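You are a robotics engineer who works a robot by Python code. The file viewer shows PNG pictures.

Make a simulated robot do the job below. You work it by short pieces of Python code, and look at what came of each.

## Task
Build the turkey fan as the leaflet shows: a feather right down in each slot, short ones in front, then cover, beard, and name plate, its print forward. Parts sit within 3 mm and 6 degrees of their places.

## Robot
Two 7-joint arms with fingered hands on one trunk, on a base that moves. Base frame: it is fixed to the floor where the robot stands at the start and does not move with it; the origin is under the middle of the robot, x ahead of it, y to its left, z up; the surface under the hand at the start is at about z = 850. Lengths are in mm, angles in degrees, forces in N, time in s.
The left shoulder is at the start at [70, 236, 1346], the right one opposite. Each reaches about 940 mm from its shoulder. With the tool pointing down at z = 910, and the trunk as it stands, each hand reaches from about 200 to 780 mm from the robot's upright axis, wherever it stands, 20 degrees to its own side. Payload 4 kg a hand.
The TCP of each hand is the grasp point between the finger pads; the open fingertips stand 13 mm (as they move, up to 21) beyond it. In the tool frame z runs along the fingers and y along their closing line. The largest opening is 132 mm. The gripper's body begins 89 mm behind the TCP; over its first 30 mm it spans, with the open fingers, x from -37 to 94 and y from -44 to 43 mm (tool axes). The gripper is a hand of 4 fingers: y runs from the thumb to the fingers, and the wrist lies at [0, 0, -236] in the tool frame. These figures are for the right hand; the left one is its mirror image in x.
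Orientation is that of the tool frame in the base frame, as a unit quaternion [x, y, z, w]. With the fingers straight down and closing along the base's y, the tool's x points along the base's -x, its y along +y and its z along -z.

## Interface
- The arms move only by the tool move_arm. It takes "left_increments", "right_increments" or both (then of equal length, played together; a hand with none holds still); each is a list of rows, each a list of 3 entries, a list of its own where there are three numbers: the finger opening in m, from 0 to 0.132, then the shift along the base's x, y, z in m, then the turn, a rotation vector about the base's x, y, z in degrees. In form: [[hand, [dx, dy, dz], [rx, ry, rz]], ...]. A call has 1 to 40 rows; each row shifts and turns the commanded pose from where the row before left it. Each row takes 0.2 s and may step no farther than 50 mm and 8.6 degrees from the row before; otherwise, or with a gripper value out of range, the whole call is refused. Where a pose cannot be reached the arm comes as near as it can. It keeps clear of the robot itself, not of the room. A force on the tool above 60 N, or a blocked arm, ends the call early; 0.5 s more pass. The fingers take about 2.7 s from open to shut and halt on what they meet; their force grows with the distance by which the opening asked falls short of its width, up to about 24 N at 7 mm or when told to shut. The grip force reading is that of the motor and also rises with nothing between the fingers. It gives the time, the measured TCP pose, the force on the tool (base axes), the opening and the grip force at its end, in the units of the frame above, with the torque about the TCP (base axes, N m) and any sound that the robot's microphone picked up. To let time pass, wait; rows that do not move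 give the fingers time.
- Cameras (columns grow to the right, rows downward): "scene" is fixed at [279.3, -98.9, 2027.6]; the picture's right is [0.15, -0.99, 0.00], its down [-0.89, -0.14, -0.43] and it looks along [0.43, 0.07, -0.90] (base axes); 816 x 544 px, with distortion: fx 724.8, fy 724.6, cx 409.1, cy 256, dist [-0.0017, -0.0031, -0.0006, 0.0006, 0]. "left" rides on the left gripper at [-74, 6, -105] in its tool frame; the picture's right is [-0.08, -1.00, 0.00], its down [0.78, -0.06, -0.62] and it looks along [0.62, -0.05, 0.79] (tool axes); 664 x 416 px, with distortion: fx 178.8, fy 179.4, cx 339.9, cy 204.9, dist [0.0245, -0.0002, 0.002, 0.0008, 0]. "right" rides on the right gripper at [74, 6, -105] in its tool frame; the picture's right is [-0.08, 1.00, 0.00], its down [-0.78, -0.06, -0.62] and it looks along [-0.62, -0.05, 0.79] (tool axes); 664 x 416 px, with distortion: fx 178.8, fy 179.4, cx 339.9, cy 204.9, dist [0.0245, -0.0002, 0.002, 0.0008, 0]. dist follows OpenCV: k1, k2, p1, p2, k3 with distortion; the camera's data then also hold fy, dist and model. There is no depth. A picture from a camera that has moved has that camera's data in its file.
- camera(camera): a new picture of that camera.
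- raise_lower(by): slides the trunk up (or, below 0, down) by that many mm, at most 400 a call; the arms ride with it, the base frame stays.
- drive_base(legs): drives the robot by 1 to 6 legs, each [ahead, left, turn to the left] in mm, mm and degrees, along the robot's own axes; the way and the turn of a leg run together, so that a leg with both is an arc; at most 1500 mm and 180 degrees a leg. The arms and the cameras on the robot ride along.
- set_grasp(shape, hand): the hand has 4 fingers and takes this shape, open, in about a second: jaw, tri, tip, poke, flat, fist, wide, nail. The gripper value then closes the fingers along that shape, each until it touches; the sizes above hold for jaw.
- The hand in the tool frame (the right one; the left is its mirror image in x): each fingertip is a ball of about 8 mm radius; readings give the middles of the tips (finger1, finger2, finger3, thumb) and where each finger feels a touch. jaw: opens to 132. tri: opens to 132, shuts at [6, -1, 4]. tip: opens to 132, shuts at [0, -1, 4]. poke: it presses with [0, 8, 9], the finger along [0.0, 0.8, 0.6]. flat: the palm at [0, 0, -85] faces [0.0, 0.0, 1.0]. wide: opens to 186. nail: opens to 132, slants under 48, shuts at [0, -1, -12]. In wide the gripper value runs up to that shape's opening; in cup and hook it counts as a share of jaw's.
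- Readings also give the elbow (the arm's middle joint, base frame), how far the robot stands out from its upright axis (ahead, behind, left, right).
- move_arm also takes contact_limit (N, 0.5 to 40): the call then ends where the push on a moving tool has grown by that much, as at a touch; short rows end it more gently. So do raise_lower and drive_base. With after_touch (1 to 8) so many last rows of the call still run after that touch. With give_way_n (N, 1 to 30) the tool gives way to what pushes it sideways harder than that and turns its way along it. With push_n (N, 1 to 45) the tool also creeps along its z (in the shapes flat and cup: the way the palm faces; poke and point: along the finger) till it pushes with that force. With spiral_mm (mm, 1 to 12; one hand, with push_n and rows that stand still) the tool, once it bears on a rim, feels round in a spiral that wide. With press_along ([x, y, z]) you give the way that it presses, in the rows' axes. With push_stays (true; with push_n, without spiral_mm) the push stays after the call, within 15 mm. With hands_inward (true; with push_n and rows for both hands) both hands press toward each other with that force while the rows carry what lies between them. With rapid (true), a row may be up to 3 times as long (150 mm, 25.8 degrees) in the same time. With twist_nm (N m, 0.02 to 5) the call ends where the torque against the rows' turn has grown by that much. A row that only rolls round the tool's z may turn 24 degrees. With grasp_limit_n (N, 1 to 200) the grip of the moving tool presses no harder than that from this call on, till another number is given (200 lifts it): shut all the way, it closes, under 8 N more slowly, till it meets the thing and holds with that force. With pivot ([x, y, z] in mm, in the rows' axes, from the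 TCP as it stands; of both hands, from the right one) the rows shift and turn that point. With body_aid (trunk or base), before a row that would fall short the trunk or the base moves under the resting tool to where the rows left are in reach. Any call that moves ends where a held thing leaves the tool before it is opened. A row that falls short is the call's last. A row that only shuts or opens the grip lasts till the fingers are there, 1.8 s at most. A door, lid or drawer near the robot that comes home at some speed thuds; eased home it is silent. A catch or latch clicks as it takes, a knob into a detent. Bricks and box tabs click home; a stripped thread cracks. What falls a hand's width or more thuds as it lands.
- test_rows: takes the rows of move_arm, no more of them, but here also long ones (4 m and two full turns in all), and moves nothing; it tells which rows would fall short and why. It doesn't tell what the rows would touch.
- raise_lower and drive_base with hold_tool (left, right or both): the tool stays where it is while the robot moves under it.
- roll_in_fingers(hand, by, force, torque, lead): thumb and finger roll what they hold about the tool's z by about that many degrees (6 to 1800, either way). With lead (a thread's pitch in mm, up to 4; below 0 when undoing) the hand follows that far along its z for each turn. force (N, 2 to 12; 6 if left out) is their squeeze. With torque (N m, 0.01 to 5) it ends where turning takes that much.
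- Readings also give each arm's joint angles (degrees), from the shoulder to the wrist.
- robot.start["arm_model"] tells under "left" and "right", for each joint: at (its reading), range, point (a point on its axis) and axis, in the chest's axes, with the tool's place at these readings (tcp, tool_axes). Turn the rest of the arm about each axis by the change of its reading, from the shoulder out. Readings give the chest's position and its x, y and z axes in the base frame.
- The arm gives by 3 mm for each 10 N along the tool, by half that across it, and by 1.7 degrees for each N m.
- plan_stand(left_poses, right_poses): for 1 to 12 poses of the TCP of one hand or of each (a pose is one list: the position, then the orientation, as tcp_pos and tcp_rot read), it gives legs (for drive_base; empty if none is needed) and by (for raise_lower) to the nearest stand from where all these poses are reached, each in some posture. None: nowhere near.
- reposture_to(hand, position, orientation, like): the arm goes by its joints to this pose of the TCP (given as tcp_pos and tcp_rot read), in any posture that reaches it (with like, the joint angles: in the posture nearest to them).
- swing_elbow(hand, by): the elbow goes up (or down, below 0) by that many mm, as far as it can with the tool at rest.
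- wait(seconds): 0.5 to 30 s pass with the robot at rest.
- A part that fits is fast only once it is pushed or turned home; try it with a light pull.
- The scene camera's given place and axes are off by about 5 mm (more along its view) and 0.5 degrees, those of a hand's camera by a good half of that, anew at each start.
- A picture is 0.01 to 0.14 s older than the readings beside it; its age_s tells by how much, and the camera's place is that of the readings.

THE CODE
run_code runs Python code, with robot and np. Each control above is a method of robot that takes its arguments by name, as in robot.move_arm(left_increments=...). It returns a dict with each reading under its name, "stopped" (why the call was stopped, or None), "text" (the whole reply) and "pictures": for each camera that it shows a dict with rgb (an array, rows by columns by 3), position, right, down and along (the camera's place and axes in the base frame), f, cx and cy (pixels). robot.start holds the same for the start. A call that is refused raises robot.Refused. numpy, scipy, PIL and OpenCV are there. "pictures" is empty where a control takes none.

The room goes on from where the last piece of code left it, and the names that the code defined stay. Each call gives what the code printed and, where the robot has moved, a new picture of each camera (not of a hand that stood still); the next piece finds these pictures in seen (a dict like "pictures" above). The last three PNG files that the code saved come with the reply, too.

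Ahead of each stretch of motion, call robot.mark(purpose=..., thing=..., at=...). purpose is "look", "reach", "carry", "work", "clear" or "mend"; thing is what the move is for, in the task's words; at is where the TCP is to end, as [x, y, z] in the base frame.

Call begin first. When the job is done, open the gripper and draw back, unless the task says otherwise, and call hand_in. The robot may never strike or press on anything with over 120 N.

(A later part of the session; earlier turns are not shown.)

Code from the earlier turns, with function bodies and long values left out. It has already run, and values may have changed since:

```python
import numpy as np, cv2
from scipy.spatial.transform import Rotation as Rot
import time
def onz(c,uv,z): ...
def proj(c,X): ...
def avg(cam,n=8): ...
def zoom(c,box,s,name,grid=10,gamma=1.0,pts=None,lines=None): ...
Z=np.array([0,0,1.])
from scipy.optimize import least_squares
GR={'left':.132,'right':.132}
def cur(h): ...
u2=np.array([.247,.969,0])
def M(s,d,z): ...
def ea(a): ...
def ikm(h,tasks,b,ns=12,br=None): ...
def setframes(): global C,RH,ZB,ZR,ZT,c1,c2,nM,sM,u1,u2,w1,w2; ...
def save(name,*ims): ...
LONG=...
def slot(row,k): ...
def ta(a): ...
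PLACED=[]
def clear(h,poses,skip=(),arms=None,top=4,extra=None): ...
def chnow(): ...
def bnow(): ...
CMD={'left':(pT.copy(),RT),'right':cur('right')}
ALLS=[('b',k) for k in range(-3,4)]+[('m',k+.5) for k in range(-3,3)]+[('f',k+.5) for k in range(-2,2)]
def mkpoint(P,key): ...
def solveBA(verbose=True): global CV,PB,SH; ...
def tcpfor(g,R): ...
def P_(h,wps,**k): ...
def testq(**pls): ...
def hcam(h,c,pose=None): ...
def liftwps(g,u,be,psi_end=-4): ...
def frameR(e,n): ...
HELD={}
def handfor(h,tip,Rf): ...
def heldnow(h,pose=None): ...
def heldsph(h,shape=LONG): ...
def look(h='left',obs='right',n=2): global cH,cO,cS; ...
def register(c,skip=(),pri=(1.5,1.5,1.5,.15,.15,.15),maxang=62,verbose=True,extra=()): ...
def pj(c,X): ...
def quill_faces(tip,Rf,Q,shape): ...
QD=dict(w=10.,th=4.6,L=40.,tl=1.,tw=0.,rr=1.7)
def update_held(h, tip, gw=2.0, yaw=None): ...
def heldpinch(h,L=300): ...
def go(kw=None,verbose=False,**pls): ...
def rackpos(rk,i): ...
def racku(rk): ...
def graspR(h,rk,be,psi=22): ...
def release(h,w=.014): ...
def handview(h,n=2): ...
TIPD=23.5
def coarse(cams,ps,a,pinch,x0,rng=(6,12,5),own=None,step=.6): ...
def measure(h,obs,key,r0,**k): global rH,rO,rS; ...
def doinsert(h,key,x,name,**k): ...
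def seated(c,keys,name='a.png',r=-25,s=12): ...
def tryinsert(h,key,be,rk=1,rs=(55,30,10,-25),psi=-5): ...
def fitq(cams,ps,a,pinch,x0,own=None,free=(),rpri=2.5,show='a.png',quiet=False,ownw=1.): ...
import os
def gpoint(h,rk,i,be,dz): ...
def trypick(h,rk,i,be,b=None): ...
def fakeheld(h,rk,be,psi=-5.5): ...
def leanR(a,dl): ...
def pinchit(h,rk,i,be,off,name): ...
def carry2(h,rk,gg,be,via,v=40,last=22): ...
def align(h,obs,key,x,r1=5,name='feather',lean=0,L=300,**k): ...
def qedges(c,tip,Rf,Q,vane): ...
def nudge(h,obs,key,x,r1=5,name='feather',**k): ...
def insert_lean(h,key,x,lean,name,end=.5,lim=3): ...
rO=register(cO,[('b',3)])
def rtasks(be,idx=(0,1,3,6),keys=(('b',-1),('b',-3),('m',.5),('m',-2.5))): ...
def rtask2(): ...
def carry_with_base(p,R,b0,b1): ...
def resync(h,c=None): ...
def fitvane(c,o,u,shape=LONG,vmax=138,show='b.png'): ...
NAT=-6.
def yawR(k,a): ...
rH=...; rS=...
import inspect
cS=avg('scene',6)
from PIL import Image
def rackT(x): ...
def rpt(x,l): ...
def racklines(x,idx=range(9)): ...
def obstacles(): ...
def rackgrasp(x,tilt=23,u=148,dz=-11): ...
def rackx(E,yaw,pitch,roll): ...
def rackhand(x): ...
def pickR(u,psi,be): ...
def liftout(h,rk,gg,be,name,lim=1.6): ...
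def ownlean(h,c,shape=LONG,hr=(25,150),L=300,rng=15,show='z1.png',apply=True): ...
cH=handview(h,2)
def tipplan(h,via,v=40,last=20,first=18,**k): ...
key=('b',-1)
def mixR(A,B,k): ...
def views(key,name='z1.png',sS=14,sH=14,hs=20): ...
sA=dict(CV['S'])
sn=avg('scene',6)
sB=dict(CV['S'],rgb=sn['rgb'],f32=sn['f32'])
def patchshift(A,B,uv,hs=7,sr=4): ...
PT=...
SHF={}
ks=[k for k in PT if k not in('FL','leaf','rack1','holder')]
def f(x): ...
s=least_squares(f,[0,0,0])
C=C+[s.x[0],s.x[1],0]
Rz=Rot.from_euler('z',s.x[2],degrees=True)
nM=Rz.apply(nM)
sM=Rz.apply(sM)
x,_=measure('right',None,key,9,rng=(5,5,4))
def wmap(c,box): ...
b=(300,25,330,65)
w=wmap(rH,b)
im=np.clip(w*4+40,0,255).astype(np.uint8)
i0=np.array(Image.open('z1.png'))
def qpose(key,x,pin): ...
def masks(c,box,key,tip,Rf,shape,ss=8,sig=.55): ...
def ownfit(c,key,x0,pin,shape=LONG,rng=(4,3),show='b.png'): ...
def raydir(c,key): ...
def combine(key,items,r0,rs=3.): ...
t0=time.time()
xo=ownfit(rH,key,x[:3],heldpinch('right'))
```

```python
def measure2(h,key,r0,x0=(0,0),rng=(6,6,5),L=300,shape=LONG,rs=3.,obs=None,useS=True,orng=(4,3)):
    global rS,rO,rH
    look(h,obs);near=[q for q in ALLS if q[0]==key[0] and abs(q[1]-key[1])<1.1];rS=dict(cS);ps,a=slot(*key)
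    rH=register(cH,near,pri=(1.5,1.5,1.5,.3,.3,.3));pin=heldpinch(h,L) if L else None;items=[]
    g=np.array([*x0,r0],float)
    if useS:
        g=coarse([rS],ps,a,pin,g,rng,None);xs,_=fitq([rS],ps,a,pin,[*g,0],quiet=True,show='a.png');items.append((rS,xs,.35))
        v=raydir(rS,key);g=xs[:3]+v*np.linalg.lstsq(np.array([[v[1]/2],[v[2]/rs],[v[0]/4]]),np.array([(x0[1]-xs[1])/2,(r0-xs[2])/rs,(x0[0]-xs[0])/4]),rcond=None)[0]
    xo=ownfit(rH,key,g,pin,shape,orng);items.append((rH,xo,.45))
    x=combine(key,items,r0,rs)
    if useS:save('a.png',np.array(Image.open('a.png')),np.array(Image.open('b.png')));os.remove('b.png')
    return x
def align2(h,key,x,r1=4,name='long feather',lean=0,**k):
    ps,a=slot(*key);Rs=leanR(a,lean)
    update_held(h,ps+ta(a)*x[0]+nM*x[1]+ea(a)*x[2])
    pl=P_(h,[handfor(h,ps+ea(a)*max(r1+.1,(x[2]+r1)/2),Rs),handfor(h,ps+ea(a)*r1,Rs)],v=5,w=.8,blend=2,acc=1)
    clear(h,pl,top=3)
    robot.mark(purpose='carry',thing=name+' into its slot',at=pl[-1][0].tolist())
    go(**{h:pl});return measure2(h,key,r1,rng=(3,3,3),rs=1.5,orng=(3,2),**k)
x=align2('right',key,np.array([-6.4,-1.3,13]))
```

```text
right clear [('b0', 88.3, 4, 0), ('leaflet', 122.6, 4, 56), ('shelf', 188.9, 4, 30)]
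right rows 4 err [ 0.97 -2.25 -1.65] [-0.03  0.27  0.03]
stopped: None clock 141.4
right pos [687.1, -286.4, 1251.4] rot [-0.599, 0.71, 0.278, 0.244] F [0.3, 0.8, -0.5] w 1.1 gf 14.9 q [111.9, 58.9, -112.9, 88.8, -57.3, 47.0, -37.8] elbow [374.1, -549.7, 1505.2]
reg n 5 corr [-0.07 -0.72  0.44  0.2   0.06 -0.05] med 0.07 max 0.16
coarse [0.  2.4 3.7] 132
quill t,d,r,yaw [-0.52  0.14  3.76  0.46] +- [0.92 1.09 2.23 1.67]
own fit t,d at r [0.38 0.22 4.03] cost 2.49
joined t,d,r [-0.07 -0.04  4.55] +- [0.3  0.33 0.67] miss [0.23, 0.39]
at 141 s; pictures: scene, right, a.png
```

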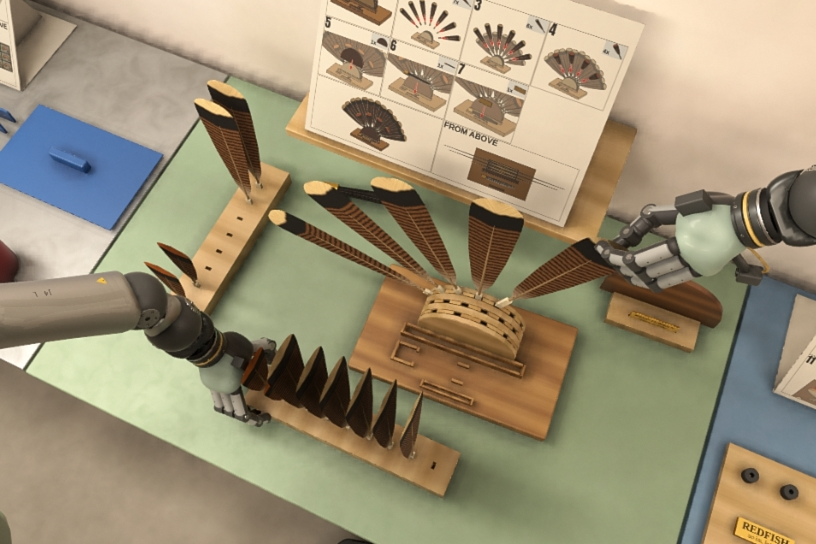

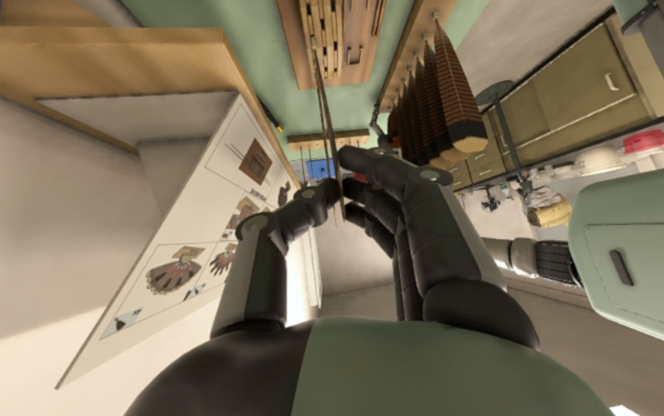

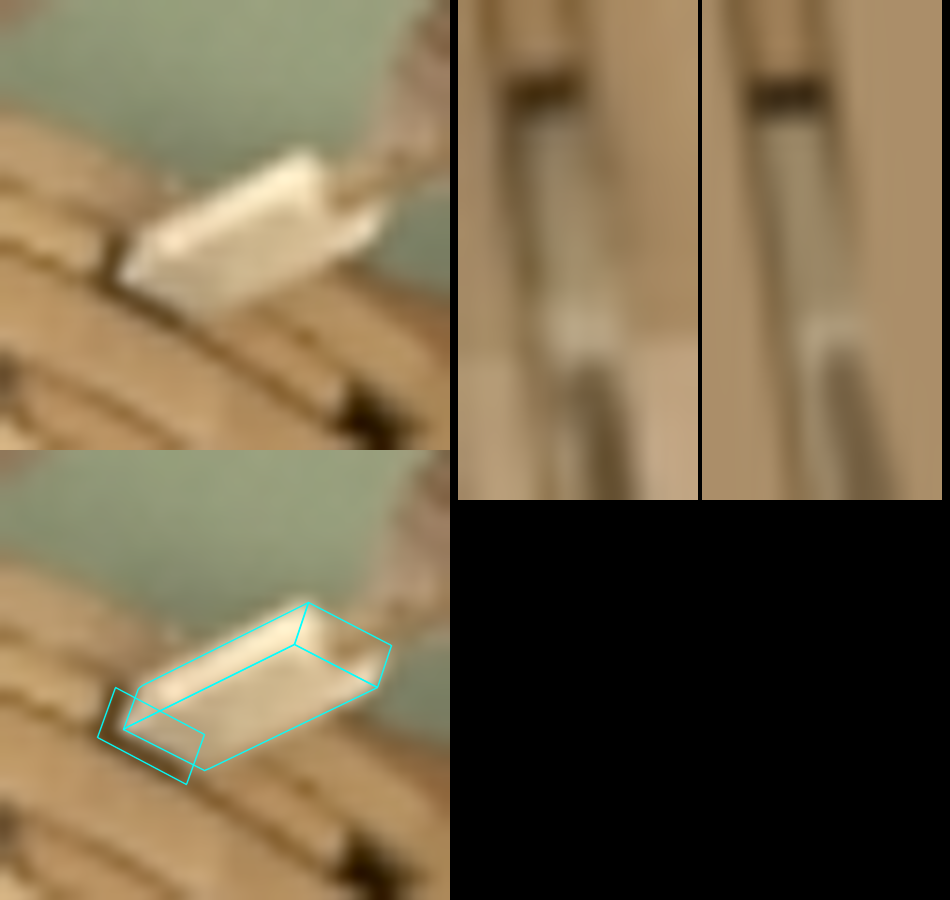

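```python
r=doinsert('right',key,x,'long feather')
look('right',None,2);seated(cS,[key],'z1.png')
```

```text
right rows 18 err [ 0.78 -4.27  4.76] [-0.03  0.27  0.03]
stopped: stopped in row 15 (right hand): the force on the tool changed by as much as was asked; the commanded pose now lies on the row's line, as far along as the tool got clock 144.9
right pos [689.7, -275.5, 1224.8] rot [-0.599, 0.71, 0.278, 0.244] F [0.5, -0.1, 1.2] w 1.3 gf 14.5 q [108.1, 58.3, -112.1, 89.2, -54.2, 44.7, -36.9] elbow [384.4, -550.6, 1492.4]
tip r by arm -25.1
['left_touch: [[-23.3, 33.9, 5.6], [-0.2, 33.6, 4.7], [23.5, 33.6, 4.6], [-0.3, -35.6, 2.5]]', 'right_touch: [[23.0, -0.2, 3.8], [0.2, 0.3, 3.5], [-23.6, 1.4, 3.5], [0.1, -2.4, 2.9]]']
depths [(('b', -1), -30.0)]
at 145 s; pictures: scene, right, z1.png
```

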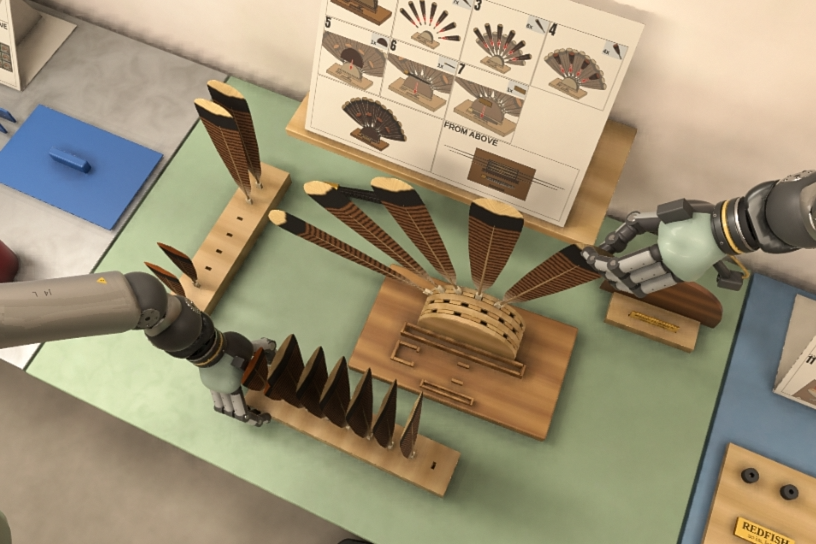

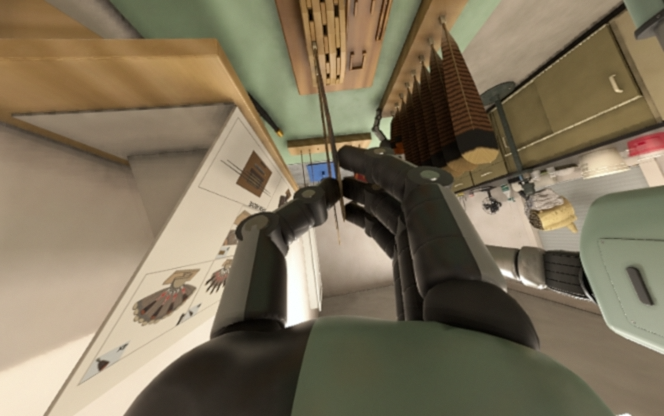

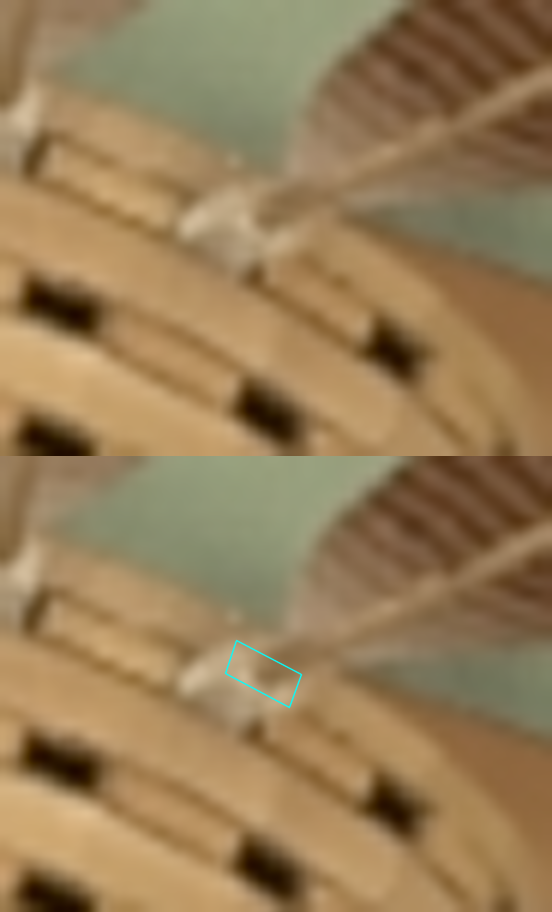

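```python
def nextpre2(h,key,rk,i,be,name='long feather in the rack',prev='long feather',back=42,out=90,run=True,via=None):
    ps,a=slot(*key);p,R=CMD[h];u=racku(rk)
    Rg=graspR(h,rk,be);pre=tcpfor(gpoint(h,rk,i,be,18),Rg);p1=p+ea(a)*back
    W=[(p1,R),(p1+ea(a)*12-nM*out+Z*10,mixR(R,Rg,.12),.012)]+(via or [])+[(pre+Z*35-u*50,mixR(R,Rg,.95),.012),(pre,Rg)]
    g0=GR[h];GR[h]=.014;PLACED.append(key)
    pl=P_(h,W,v=[20]+[45]*(len(W)-2)+[22],blend=[14]+[45]*(len(W)-2));GR[h]=g0
    clear(h,pl[3:],top=5);ok=testq(**{h:pl})
    if not(ok and run):PLACED.pop();return
    robot.mark(purpose='clear',thing=prev,at=p1.tolist());release(h)
    robot.mark(purpose='reach',thing=name,at=pre.tolist());go(**{h:pl})
    return fitvane(handview(h),rackpos(rk,i),u)
trypick('right',2,1,-15);tryinsert('right',('b',-2),-15,2);trypick('right',2,1,-10);tryinsert('right',('b',-2),-10,2)
off=nextpre2('right',key,2,1,-15)
```

```text
pick 1 -15 margins [14. 15. 27. 28.]
right clear [('r2_2', 3.8, 1, 50), ('r2_3', 37.5, 2, 53), ('r2_4', 61.8, 2, 56)]
('b', -2) -15 margins [24. 29. 32. 36.]
right clear [('shelf', 148.5, 3, 46), ('cover', 168.2, 3, 67), ('leaflet', 176.9, 3, 50), ('b0', 198.0, 3, 0)]
pick 1 -10 margins [10. 11. 24. 24.]
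right clear [('r2_2', 4.0, 1, 50), ('r2_3', 37.6, 2, 53), ('r2_4', 62.0, 2, 56)]
('b', -2) -10 margins [22. 26. 29. 33.]
right clear [('shelf', 148.8, 3, 46), ('cover', 172.7, 3, 30), ('leaflet', 176.4, 3, 50), ('b0', 195.9, 3, 0)]
right clear [('b-1', 6.4, 0, 45), ('r2_1', 9.6, 16, 15), ('r2_2', 23.0, 16, 45), ('r2_3', 52.9, 16, 46), ('r2_4', 85.0, 16, 50)]
['every row is in reach']
open 14.2 [0.2, 0.1, 0.5] ['left_touch: [[-22.2, 34.7, 5.3], [0.1, 34.0, 4.5], [22.8, 33.6, 4.9], [-0.4, -36.2, 2.8]]']
right rows 19 err [ 0.48  0.17 -0.94] [-0.04  0.47  0.06]
stopped: None clock 150.7
right pos [482.8, -76.7, 1201.0] rot [0.962, -0.149, -0.107, -0.203] F [-0.7, 1.0, 0.0] w 13.0 gf 0.1 q [113.0, 42.2, -108.9, 131.5, -50.5, 18.9, -68.5] elbow [440.7, -483.4, 1543.9]
vane du,dw,dz,yaw,lean [ 3.31  0.51 -0.12  0.79 -1.41] n 18 med 0.13
at 151 s; pictures: scene, right, b.png
```

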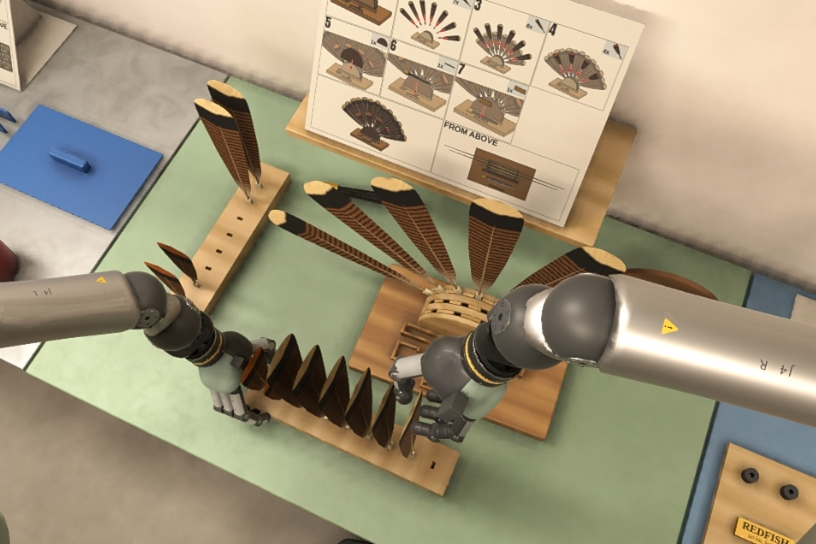

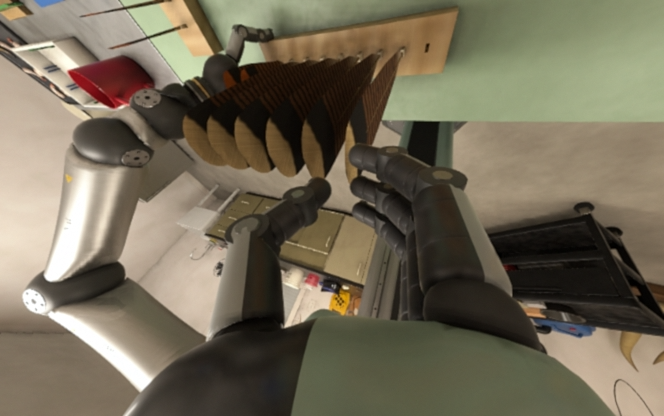

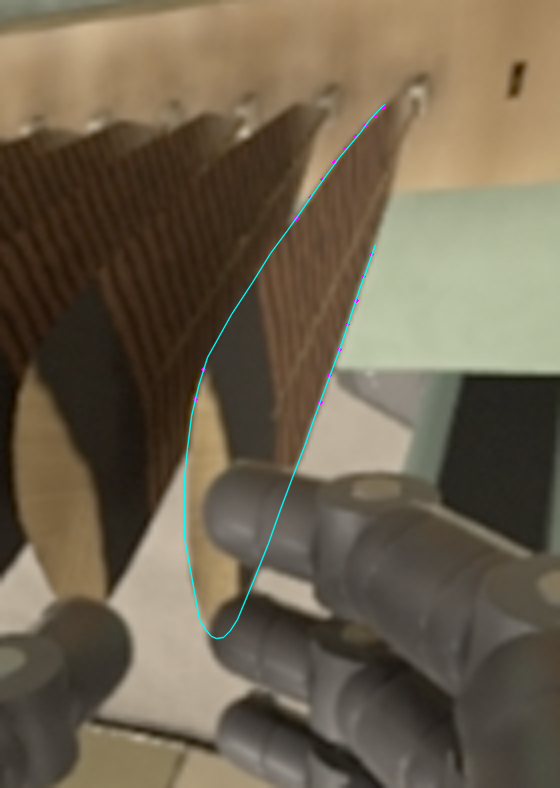

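```python
def fetch(h,rk,i,be,off,key,viaf,r0=10,name='long feather'):
    gg=pinchit(h,rk,i,be,off,name+' in the rack')
    if gg is None:return
    r=liftout(h,rk,gg,be,name)
    if r['stopped'] or r[h+'_wrist_force'][2]<-1.1:print('NOT FREE?');return
    cH=handview(h,2);ownlean(h,cH)
    ps,a=slot(*key);Rs=frameR(ea(a),nM);tip,Rf=heldnow(h)
    via=viaf(tip,Rf,ps,a,Rs)+[(ps+ea(a)*r0,Rs)]
    pl=tipplan(h,via);clear(h,pl,extra=heldsph(h),top=5)
    if not testq(**{h:pl}):return
    robot.mark(purpose='carry',thing=name+' into its slot',at=pl[-1][0].tolist());r=go(**{h:pl})
    if r['stopped']:return
    return measure2(h,key,r0+1.5)
def viaB2(tip,Rf,ps,a,Rs): return [(tip+Z*25-u2*8,Rf),(M(-85,-185,965),mixR(Rf,Rs,.35)),(ps+ea(a)*52-ta(a)*5-nM*55,mixR(Rf,Rs,.92)),(ps+ea(a)*42,Rs)]
def dry(h,rk,i,be,key,viaf,r0=10):
    sv=(CMD[h],HELD.get(h),GR[h]);gg=gpoint(h,rk,i,be,-19);R4=pickR(racku(rk),NAT,be);p4=tcpfor(gg,R4);tip=rackpos(rk,i)-Z*TIPD
    HELD[h]=(R4.inv().apply(tip-p4),R4.inv()*frameR(Z,racku(rk)));CMD[h]=liftwps(gg,racku(rk),be,-5)[2];GR[h]=0.
    ps,a=slot(*key);Rs=frameR(ea(a),nM);tip,Rf=heldnow(h);pl=tipplan(h,viaf(tip,Rf,ps,a,Rs)+[(ps+ea(a)*r0,Rs)])
    sc,Q,A=ikm(h,[('',p,R) for p,R,_ in pl],bnow(),8,'B');print('margins',sc.round(),'n',len(pl));clear(h,pl[2:],extra=heldsph(h),skip=['r%d_%d'%(rk,i)],top=6,arms=A[2:])
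    CMD[h],HELD[h],GR[h]=sv
key=('b',-2);dry('right',2,1,-15,key,viaB2)
x=fetch('right',2,1,-15,off,key,viaB2)
```

```text
margins [27. 28. 27. 26. 25. 23. 19. 17. 15. 14. 13. 13. 13. 13. 13. 14. 15. 17. 21. 26. 30. 31.] n 22
right clear [('hub', 9.3, 19, 207), ('rack2', 26.9, 0, 207), ('b-1', 28.6, 19, 71), ('r2_2', 36.5, 0, 48), ('table', 58.6, 0, 207), ('r2_3', 58.7, 0, 52)]
right rows 9 err [ 0.44 -1.26 -0.46] [-0.15  0.48  0.07]
stopped: None clock 152.8
right pos [483.1, -74.8, 1163.7] rot [0.962, -0.149, -0.107, -0.202] F [0.0, -0.4, 0.1] w 13.0 gf 0.0 q [108.3, 40.9, -111.2, 130.2, -49.1, 13.7, -71.3] elbow [453.4, -474.4, 1520.3]
grip 0.0 14.9 [[22.5, 1.0, 7.7], [-0.1, 0.9, 8.0], [-22.8, 1.1, 8.6], [0.1, -3.4, 1.2]]
right rows 9 err [ 0.54  0.01 -0.6 ] [0.06 0.13 0.04]
stopped: None clock 156.7
right pos [483.3, -73.6, 1194.0] rot [0.983, -0.12, -0.136, 0.026] F [-0.7, -0.4, 0.0] w 0.0 gf 15.1 q [117.9, 16.5, -110.8, 116.1, -65.9, 34.3, -67.5] elbow [491.1, -342.1, 1587.2]
touch [[23.6, 0.2, 4.4], [0.1, 1.0, 4.9], [-22.8, 1.1, 4.5], [0.3, -0.8, 3.3]]
own lean: tip off by 0.4 score 66.5
right clear [('rack2', 7.8, 0, 207), ('hub', 9.3, 21, 207), ('r2_2', 12.8, 0, 48), ('b-1', 28.6, 21, 71), ('r2_3', 35.2, 0, 53)]
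['every row is in reach']
right rows 21 err [ 0.09 -1.22 -2.35] [-0.1  -0.03  0.05]
stopped: None clock 161.7
right pos [659.4, -411.1, 1178.8] rot [-0.569, 0.661, 0.342, 0.349] F [0.3, -0.1, 0.2] w 0.0 gf 14.9 q [96.3, 67.3, -112.4, 70.7, -58.0, 65.1, -66.5] elbow [342.4, -578.7, 1450.4]
reg n 5 corr [-0.39 -0.23 -0.38  0.09 -0.   -0.08] med 0.1 max 0.49
coarse [-0.  -0.6 11.9] 145
quill t,d,r,yaw [ 0.62 -0.77 11.87  0.81] +- [1.77 1.06 1.66 1.5 ]
own fit t,d at r [ 0.4  -0.33 11.12] cost 2.08
joined t,d,r [ 0.25 -0.45 11.46] +- [0.36 0.31 0.51] miss [0.08, 0.14]
at 162 s; pictures: scene, right, z1.png, a.png
```

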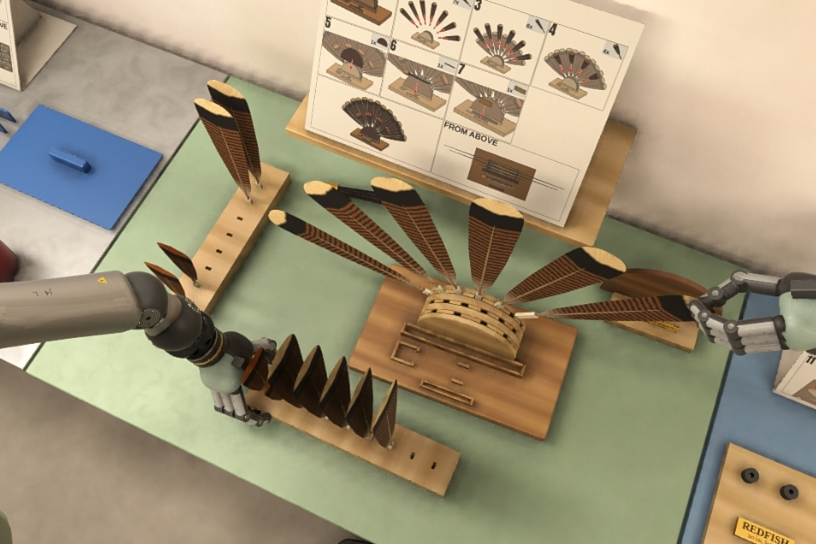

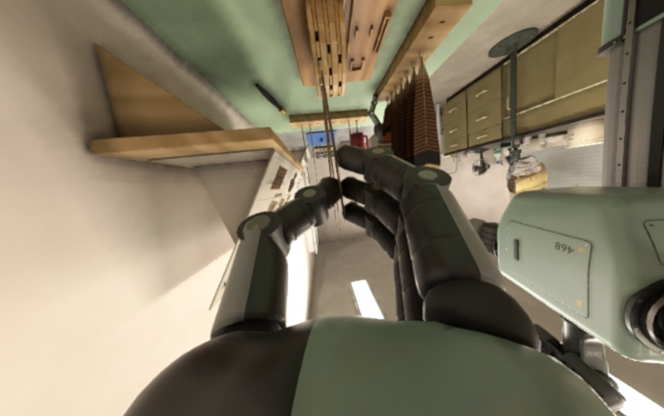

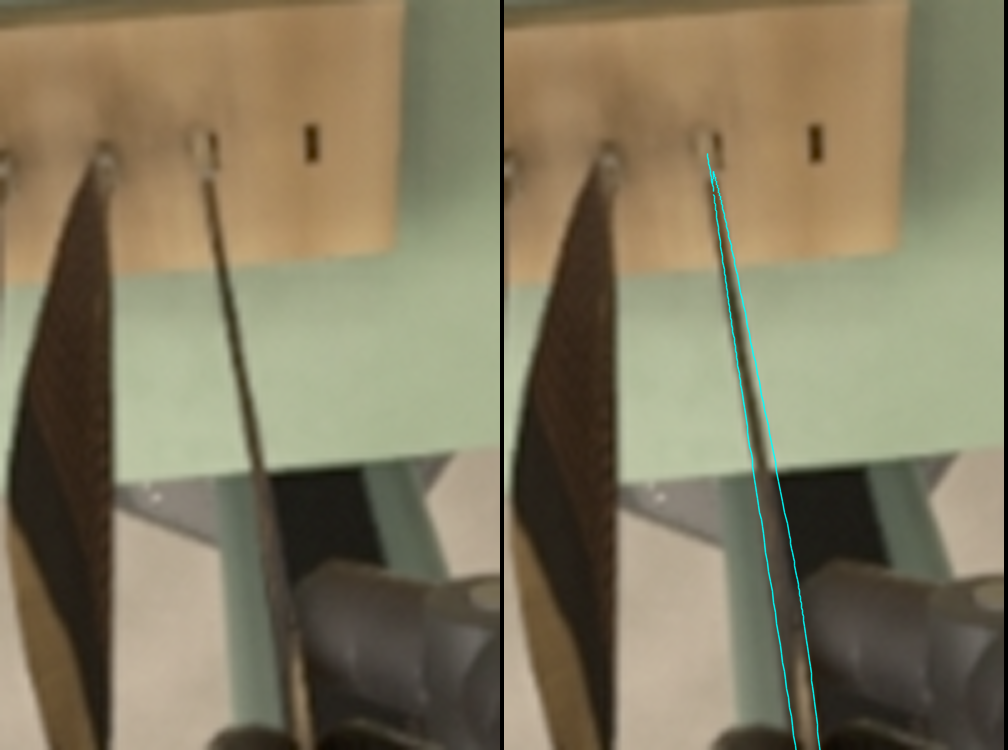

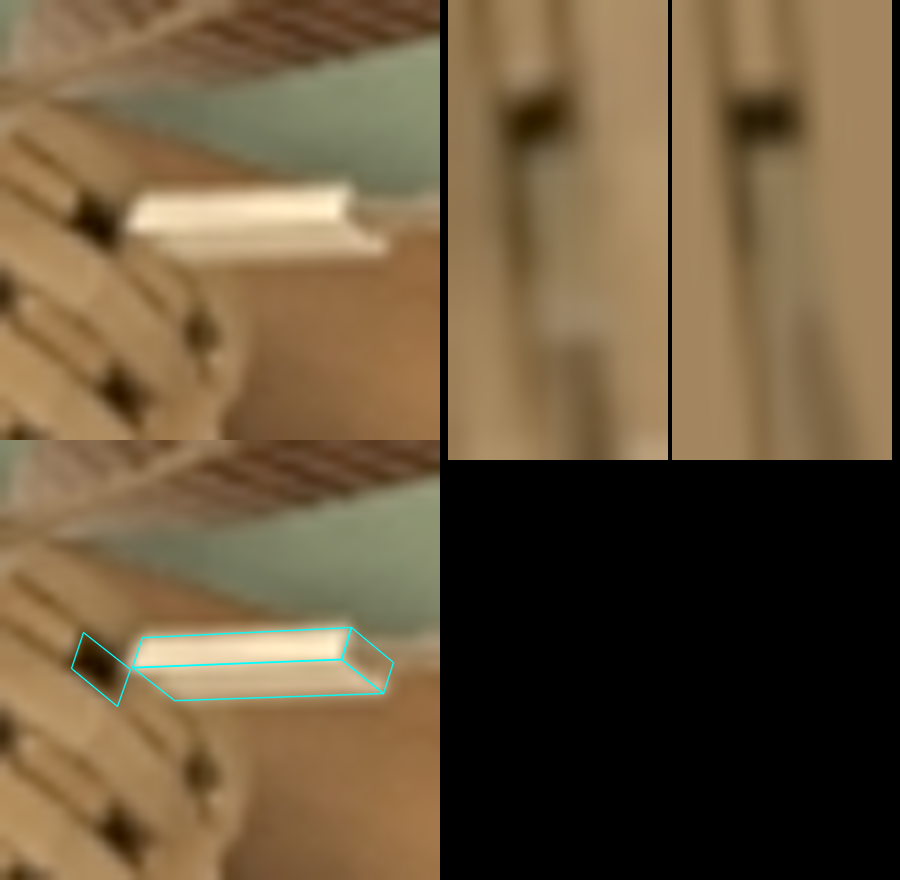

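```python
def putin(h,key,x,name='long feather'):
    ps,a=slot(*key);p0=cur(h)[0];r=doinsert(h,key,x,name);dep=x[2]+(cur(h)[0]-p0)@ea(a);print('depth by readings',round(dep,1))
    look(h,None,2);seated(cS,[key],'z1.png');return bool(r['stopped']) and dep<-22
ok=putin('right',key,x)
for be in(-5,-10,0):trypick('right',2,2,be);tryinsert('right',('b',-3),be,2)
if ok: off=nextpre2('right',key,2,2,-5)
```

```text
right rows 20 err [ 1.31 -5.89  3.66] [-0.02  0.04  0.09]
stopped: stopped in row 18 (right hand): the force on the tool changed by as much as was asked; the commanded pose now lies on the row's line, as far along as the tool got clock 165.9
right pos [667.1, -387.5, 1153.8] rot [-0.569, 0.661, 0.343, 0.349] F [-0.1, -0.8, 0.7] w 0.0 gf 14.9 q [89.8, 66.6, -107.5, 72.8, -52.1, 61.6, -62.0] elbow [347.3, -577.6, 1430.4]
tip r by arm -24.6
['left_touch: [[-22.7, 34.2, 4.8], [0.0, 33.9, 5.2], [23.3, 33.7, 5.3], [0.3, -36.2, 3.1]]', 'right_touch: [[22.2, -0.6, 3.8], [0.0, -0.3, 4.6], [-22.8, -0.2, 3.9], [-0.1, -1.2, 3.0]]']
depth by readings -23.7
depths [(('b', -2), -20.8)]
pick 2 -5 margins [11. 12. 27. 27.]
right clear [('r2_3', 4.3, 1, 50), ('r2_4', 37.8, 2, 53), ('r2_5', 62.2, 2, 56)]
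('b', -3) -5 margins [12. 17. 21. 26.]
right clear [('cover', 67.9, 3, 67), ('table', 144.3, 3, 67), ('shelf', 189.7, 3, 45), ('b-1', 193.8, 3, 0)]
pick 2 -10 margins [14. 15. 29. 29.]
right clear [('r2_3', 4.0, 1, 50), ('r2_4', 37.6, 2, 53), ('r2_5', 62.0, 2, 56)]
('b', -3) -10 margins [-1.  8. 13. 19.]
right clear [('cover', 62.2, 3, 67), ('table', 131.3, 3, 67), ('shelf', 189.8, 3, 45), ('b-1', 195.9, 3, 0)]
pick 2 0 margins [ 8.  9. 24. 24.]
right clear [('r2_3', 4.3, 1, 50), ('r2_4', 37.9, 2, 53), ('r2_5', 62.3, 2, 56)]
('b', -3) 0 margins [20. 24. 27. 31.]
right clear [('cover', 74.6, 3, 67), ('table', 157.3, 3, 67), ('shelf', 189.4, 3, 45), ('b-1', 191.7, 3, 0)]
right clear [('b-2', 8.1, 0, 45), ('r2_2', 9.4, 17, 15), ('r2_3', 23.2, 17, 45), ('r2_4', 53.1, 17, 46), ('b-1', 85.1, 5, 56)]
['every row is in reach']
open 14.8 [-1.1, 0.1, 0.3] ['left_touch: [[-23.4, 34.3, 5.3], [-0.2, 33.8, 5.5], [22.4, 33.7, 5.7], [-0.8, -35.6, 4.0]]']
right rows 20 err [ 4.02 -2.85 -2.26] [-0.01  0.45 -0.01]
stopped: None clock 172.2
right pos [492.8, -44.2, 1199.8] rot [0.972, -0.134, -0.022, -0.194] F [0.6, -0.7, 0.2] w 14.1 gf 0.0 q [109.8, 34.7, -101.6, 133.6, -56.3, 6.9, -62.6] elbow [469.2, -442.1, 1537.0]
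vane du,dw,dz,yaw,lean [ 2.95  2.05 -0.05  0.56 -0.69] n 15 med 0.14
at 172 s; pictures: scene, right, z1.png, b.png
```

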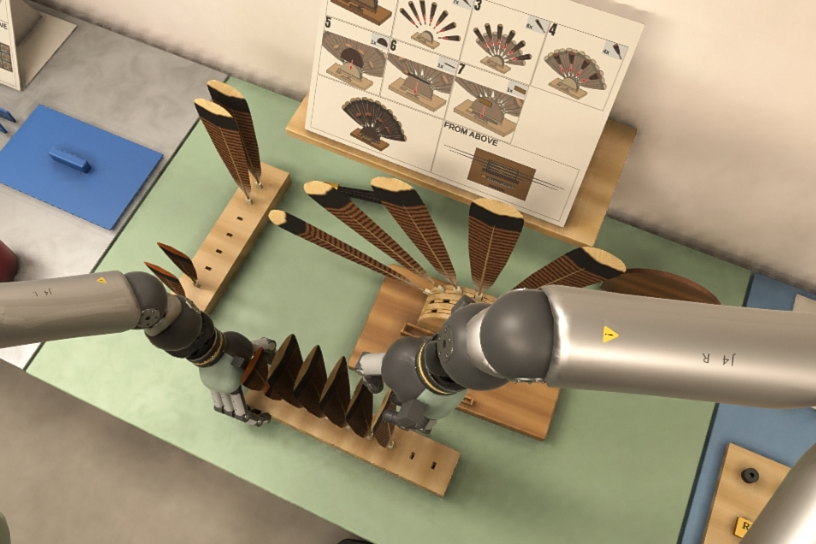

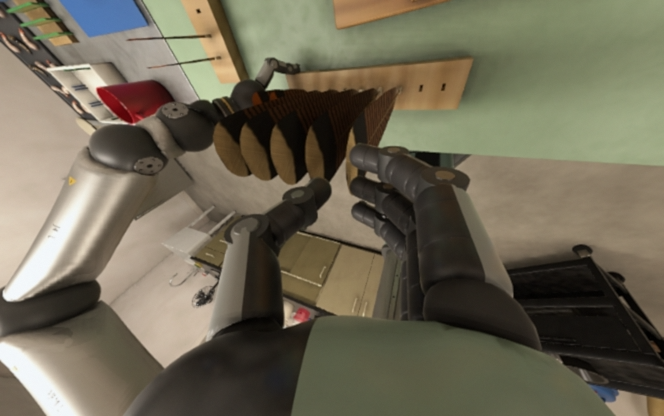

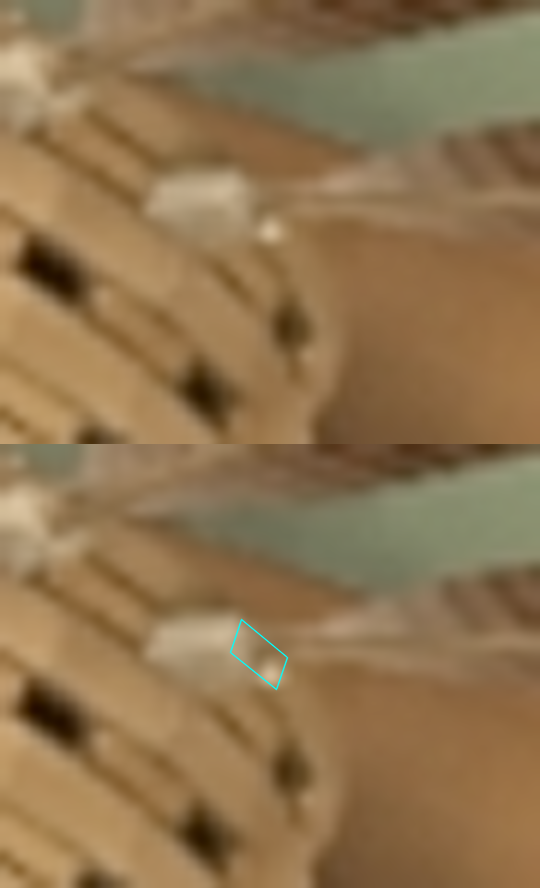

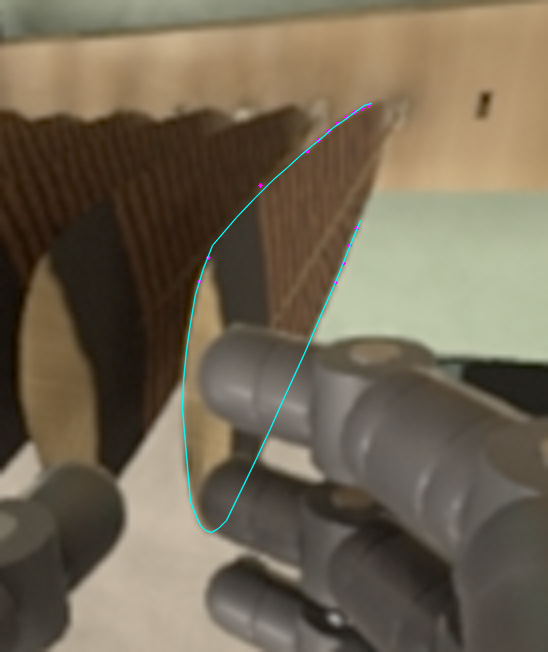

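```python
def viaB3(tip,Rf,ps,a,Rs): return [(tip+Z*25-u2*8,Rf),(M(-60,-190,955),mixR(Rf,Rs,.3)),(ps+ea(a)*36-nM*75+Z*5,mixR(Rf,Rs,.85)),(ps+ea(a)*32-nM*8,Rs)]
key=('b',-3);dry('right',2,2,-5,key,viaB3)
```

```text
margins [27. 27. 26. 24. 23. 23. 21. 18. 16. 15. 14. 14. 13. 14. 14. 14. 10.  6.  8. 16. 19. 18. 19.] n 23
right clear [('hub', 8.7, 20, 207), ('b-2', 26.1, 12, 56), ('rack2', 27.2, 0, 207), ('r2_3', 37.9, 0, 48), ('base', 50.1, 20, 207), ('b-1', 57.0, 9, 56)]
at 172 s; pictures: none, as the robot has not moved
```

```python
def viaB3(tip,Rf,ps,a,Rs): return [(tip+Z*25-u2*8,Rf),(M(-55,-195,955),mixR(Rf,Rs,.3)),(ps+ea(a)*30-nM*85+Z*3,mixR(Rf,Rs,.88)),(ps+ea(a)*30-nM*6,Rs)]
dry('right',2,2,-5,key,viaB3)
x=fetch('right',2,2,-5,off,key,viaB3)
```

```text
margins [27. 27. 26. 24. 23. 23. 21. 18. 17. 15. 15. 14. 14. 15. 15. 16. 16. 13. 11. 16. 20. 18. 19.] n 23
right clear [('hub', 8.7, 20, 207), ('rack2', 27.1, 0, 207), ('b-2', 28.6, 20, 71), ('r2_3', 37.7, 0, 48), ('base', 50.1, 20, 207), ('table', 58.7, 0, 207)]
right rows 9 err [ 1.06 -0.42 -2.27] [-0.03  0.34 -0.03]
stopped: None clock 174.4
right pos [488.6, -38.4, 1162.7] rot [0.972, -0.134, -0.021, -0.194] F [0.7, -0.3, -0.4] w 14.1 gf 0.2 q [105.9, 33.1, -105.2, 132.8, -54.1, 1.2, -64.8] elbow [481.8, -436.7, 1519.3]
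grip 2.6 15.2 [[23.3, 1.0, 7.3], [0.8, 0.5, 7.5], [-22.3, 1.5, 6.2], [-0.6, -3.3, 0.3]]
right rows 9 err [ 0.63  0.03 -3.03] [ 0.08  0.12 -0.33]
stopped: None clock 178.2
right pos [488.2, -38.0, 1192.4] rot [0.99, -0.128, -0.05, 0.037] F [0.7, -0.8, 0.1] w 1.4 gf 15.3 q [117.6, 9.1, -106.0, 116.2, -69.6, 26.3, -59.4] elbow [496.1, -295.3, 1594.5]
touch [[22.3, -0.5, 4.4], [-0.2, 1.0, 4.4], [-23.1, 1.5, 4.1], [0.3, -0.9, 3.4]]
own lean: tip off by -2.8 score 51.2
right clear [('rack2', 7.7, 0, 207), ('hub', 8.7, 22, 207), ('r2_3', 13.7, 0, 48), ('b-2', 28.6, 22, 71), ('r2_4', 36.3, 0, 53)]
['every row is in reach']
right rows 22 err [ 1.66 -4.67 -3.17] [0.21 0.16 0.21]
stopped: None clock 183.1
right pos [643.0, -498.8, 1057.8] rot [-0.536, 0.617, 0.394, 0.421] F [0.6, 0.7, 0.8] w 0.6 gf 15.7 q [66.8, 48.6, -119.3, 22.3, -34.7, 104.7, -72.7] elbow [402.6, -516.0, 1328.4]
reg n 3 corr [-0.4  -0.49 -0.34  0.15 -0.09 -0.06] med 0.06 max 0.39
coarse [-0.   0.6 11.9] 133
quill t,d,r,yaw [ 0.82  2.15 13.21  0.93] +- [2.49 1.1  1.09 1.45]
own fit t,d at r [ 4.6   4.31 13.55] cost 2.18
joined t,d,r [ 3.6   2.35 14.24] +- [0.41 0.31 0.38] miss [1.3, 2.15]
at 183 s; pictures: scene, right, z1.png, a.png
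```

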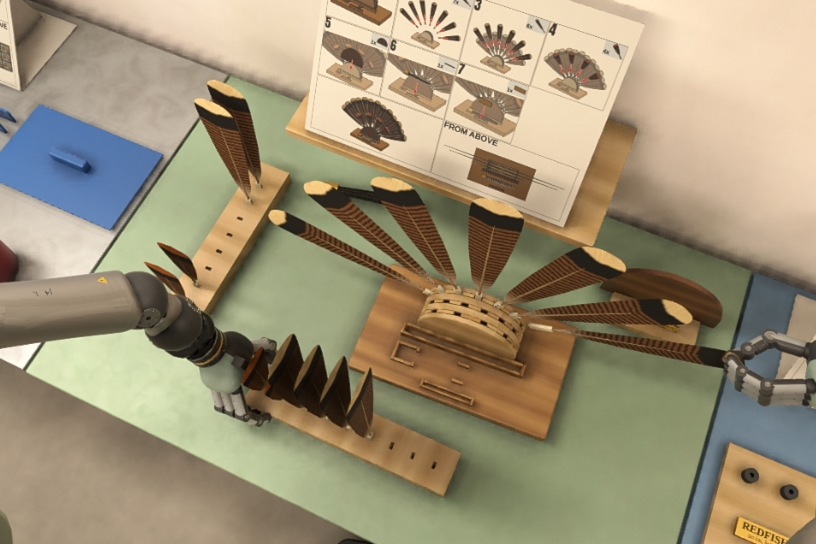

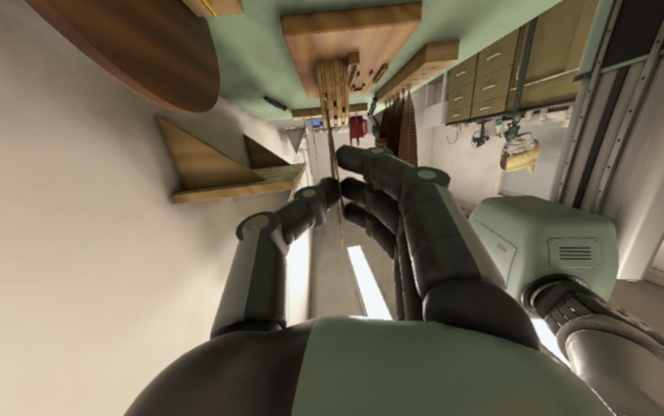

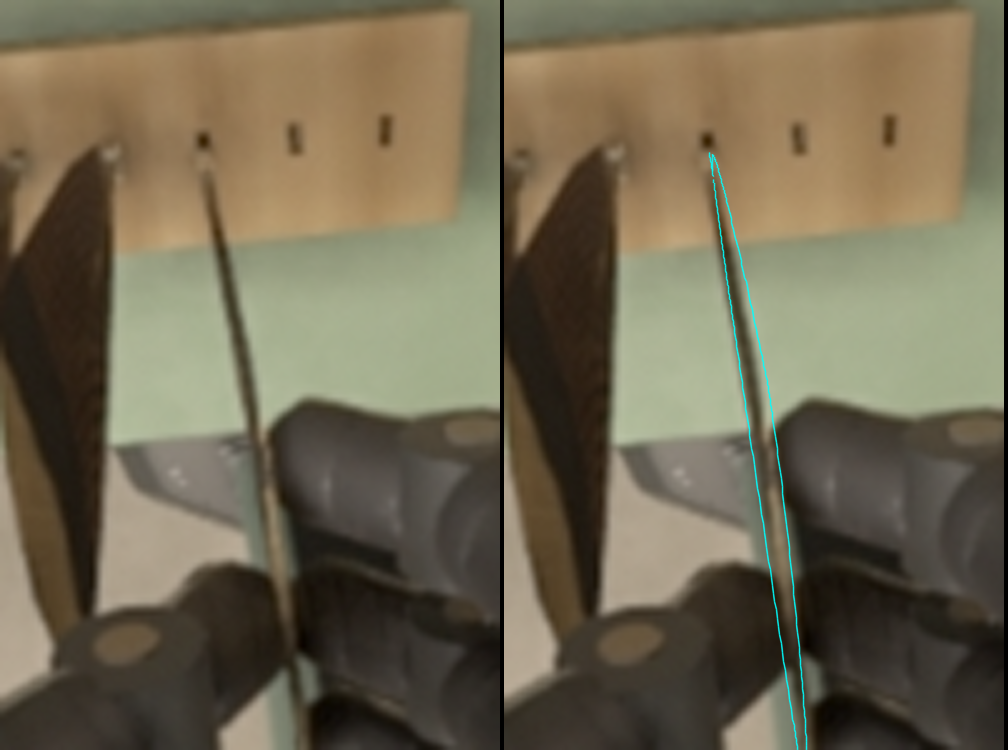

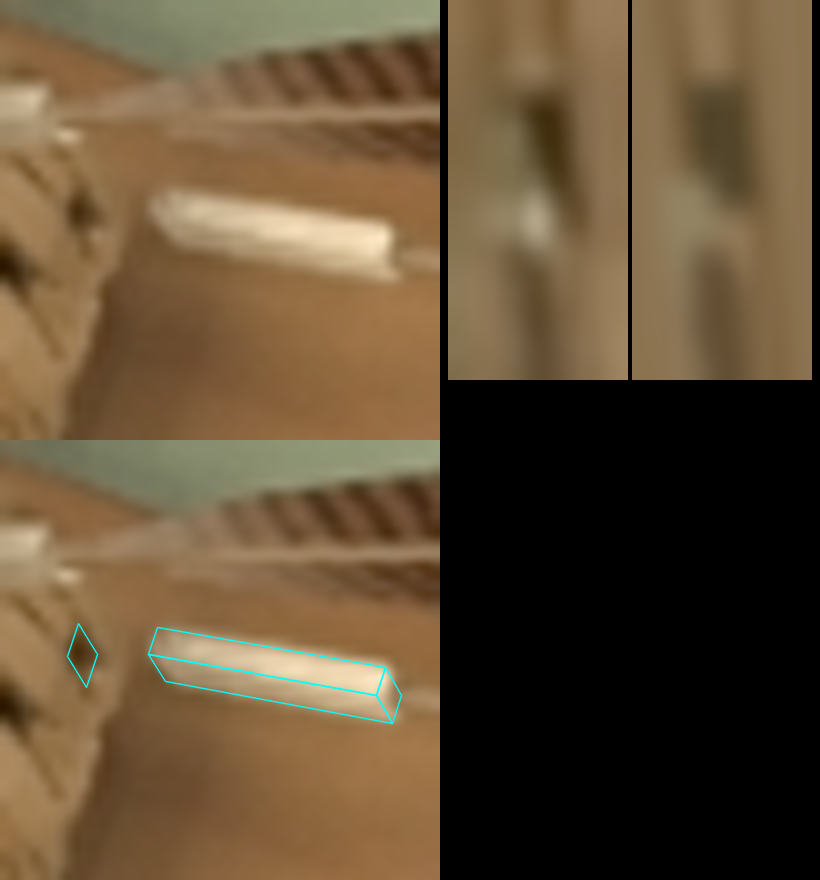

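```python
cH=hcam('right',avg('right',6));rH=register(cH,[('b',-3),('b',-2)],pri=(1.5,1.5,1.5,.3,.3,.3),maxang=70)
ps,a=slot(*key);pin=heldpinch('right')
def ownshow(c,key,xs,pin,name='z1.png',s=22):
    ps,a=slot(*key);u=proj(c,ps);b=(int(u[0])-9,max(0,int(u[1])-10),int(u[0])+12,int(u[1])+16);zoom(c,b,s,name,2,gamma=.75);ims=[np.array(Image.open(name))]
    for x in xs:
        tip,Rf=qpose(key,x,pin);Ls=[pj(c,f_[2]+[f_[2][0]]) for f_ in quill_faces(tip,Rf,QD,None) if f_[1]@(c['position']-f_[2][0])>0]
        Ls+=[pj(c,[p_+ta(a_)*i*5.5+nM*j*2.9 for i,j in((1,1),(1,-1),(-1,-1),(-1,1),(1,1))]) for p_,a_ in[slot(*k) for k in ALLS if abs(slot(*k)[1]-a)<25]]
        zoom(c,b,s,name,0,gamma=.75,lines=Ls);ims.append(np.array(Image.open(name)))
    save(name,*ims)
ownshow(rH,key,[[.8,2.15,13.2],[-1.5,3.1,12.3]],pin)
print(raydir(rS,key),raydir(rH,key))
```

```text
reg n 4 corr [-0.49 -0.44 -0.3   0.17 -0.05 -0.09] med 0.1 max 0.54
[ 0.85 -0.37  0.37] [-0.2   0.01  0.98]
at 183 s; pictures: z1.png
```

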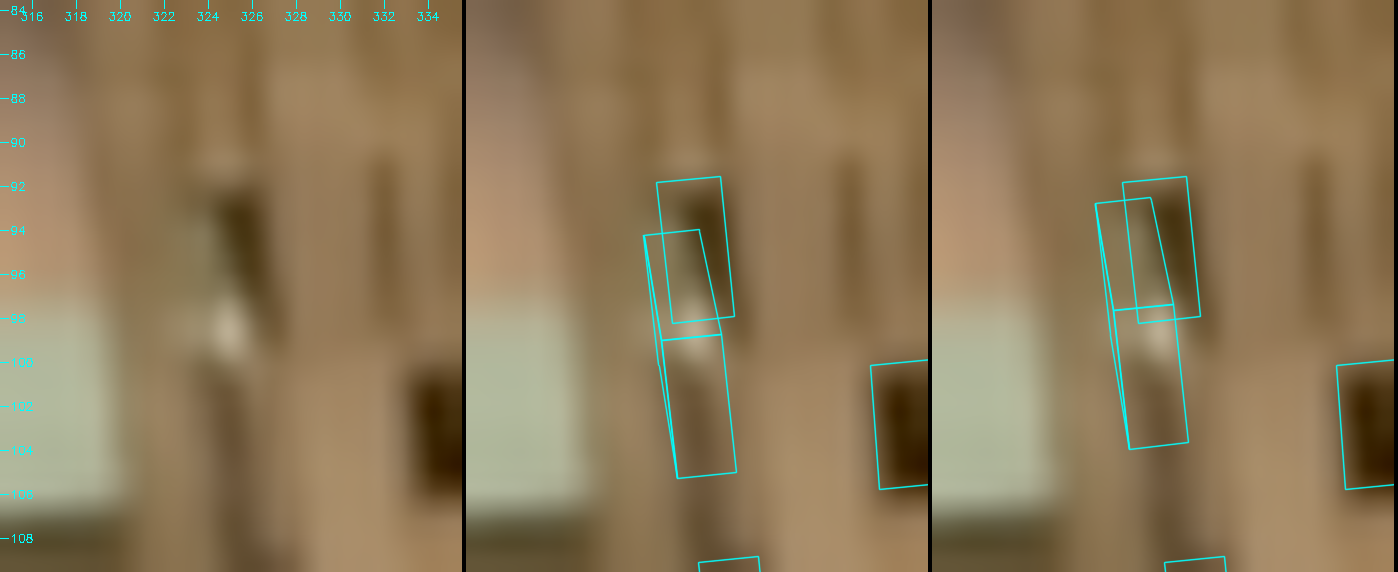

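```python
src=inspect.getsource(ownfit).replace("lam=np.array([.3,1.2,.8,.8,.5,.5,.5])","lam=np.array([.3,4.,1.5,1.5,.7,.7,.7])").replace("[wood[0],wood[0]*.88,wood[0]*.62]","[wood[0]*.95,wood[0]*.85,wood[0]*.6]").replace("[wood[0]*1.08,wood[0]*.96,wood[0]*.74]","[wood[0]*1.15,wood[0]*1.03,wood[0]*.8]")
OWNSRC=src;exec(src)
xo=ownfit(rH,key,np.array([0,2.5,12.5]),pin)
x=align2('right',key,np.array([-1.6,3.1,12.3]))
ownshow(rH,key,[x],heldpinch('right'))
```

```text
own fit t,d at r [-2.8  3.  12.5] cost 2.55
right clear [('cover', 82.2, 3, 67), ('b-2', 82.6, 3, 0), ('table', 160.4, 3, 67)]
right rows 3 err [ 1.05 -0.8  -2.96] [0.28 0.12 0.28]
stopped: None clock 185.0
right pos [644.0, -487.6, 1054.5] rot [-0.537, 0.613, 0.399, 0.42] F [0.1, -0.6, 0.2] w 0.6 gf 15.1 q [67.2, 51.4, -116.4, 28.7, -29.6, 100.3, -67.2] elbow [394.0, -524.5, 1338.7]
reg n 3 corr [-0.07 -0.08  0.02  0.   -0.01  0.01] med 0.13 max 0.19
coarse [ 0.  -1.2  3.7] 133
quill t,d,r,yaw [ 1.81 -0.21  2.79  0.57] +- [2.44 1.08 1.01 1.45]
own fit t,d at r [ 2.4  -0.12  3.  ] cost 2.22
joined t,d,r [ 2.34 -0.31  3.06] +- [0.41 0.31 0.37] miss [0.13, 0.2]
at 185 s; pictures: scene, right, a.png, z1.png
```

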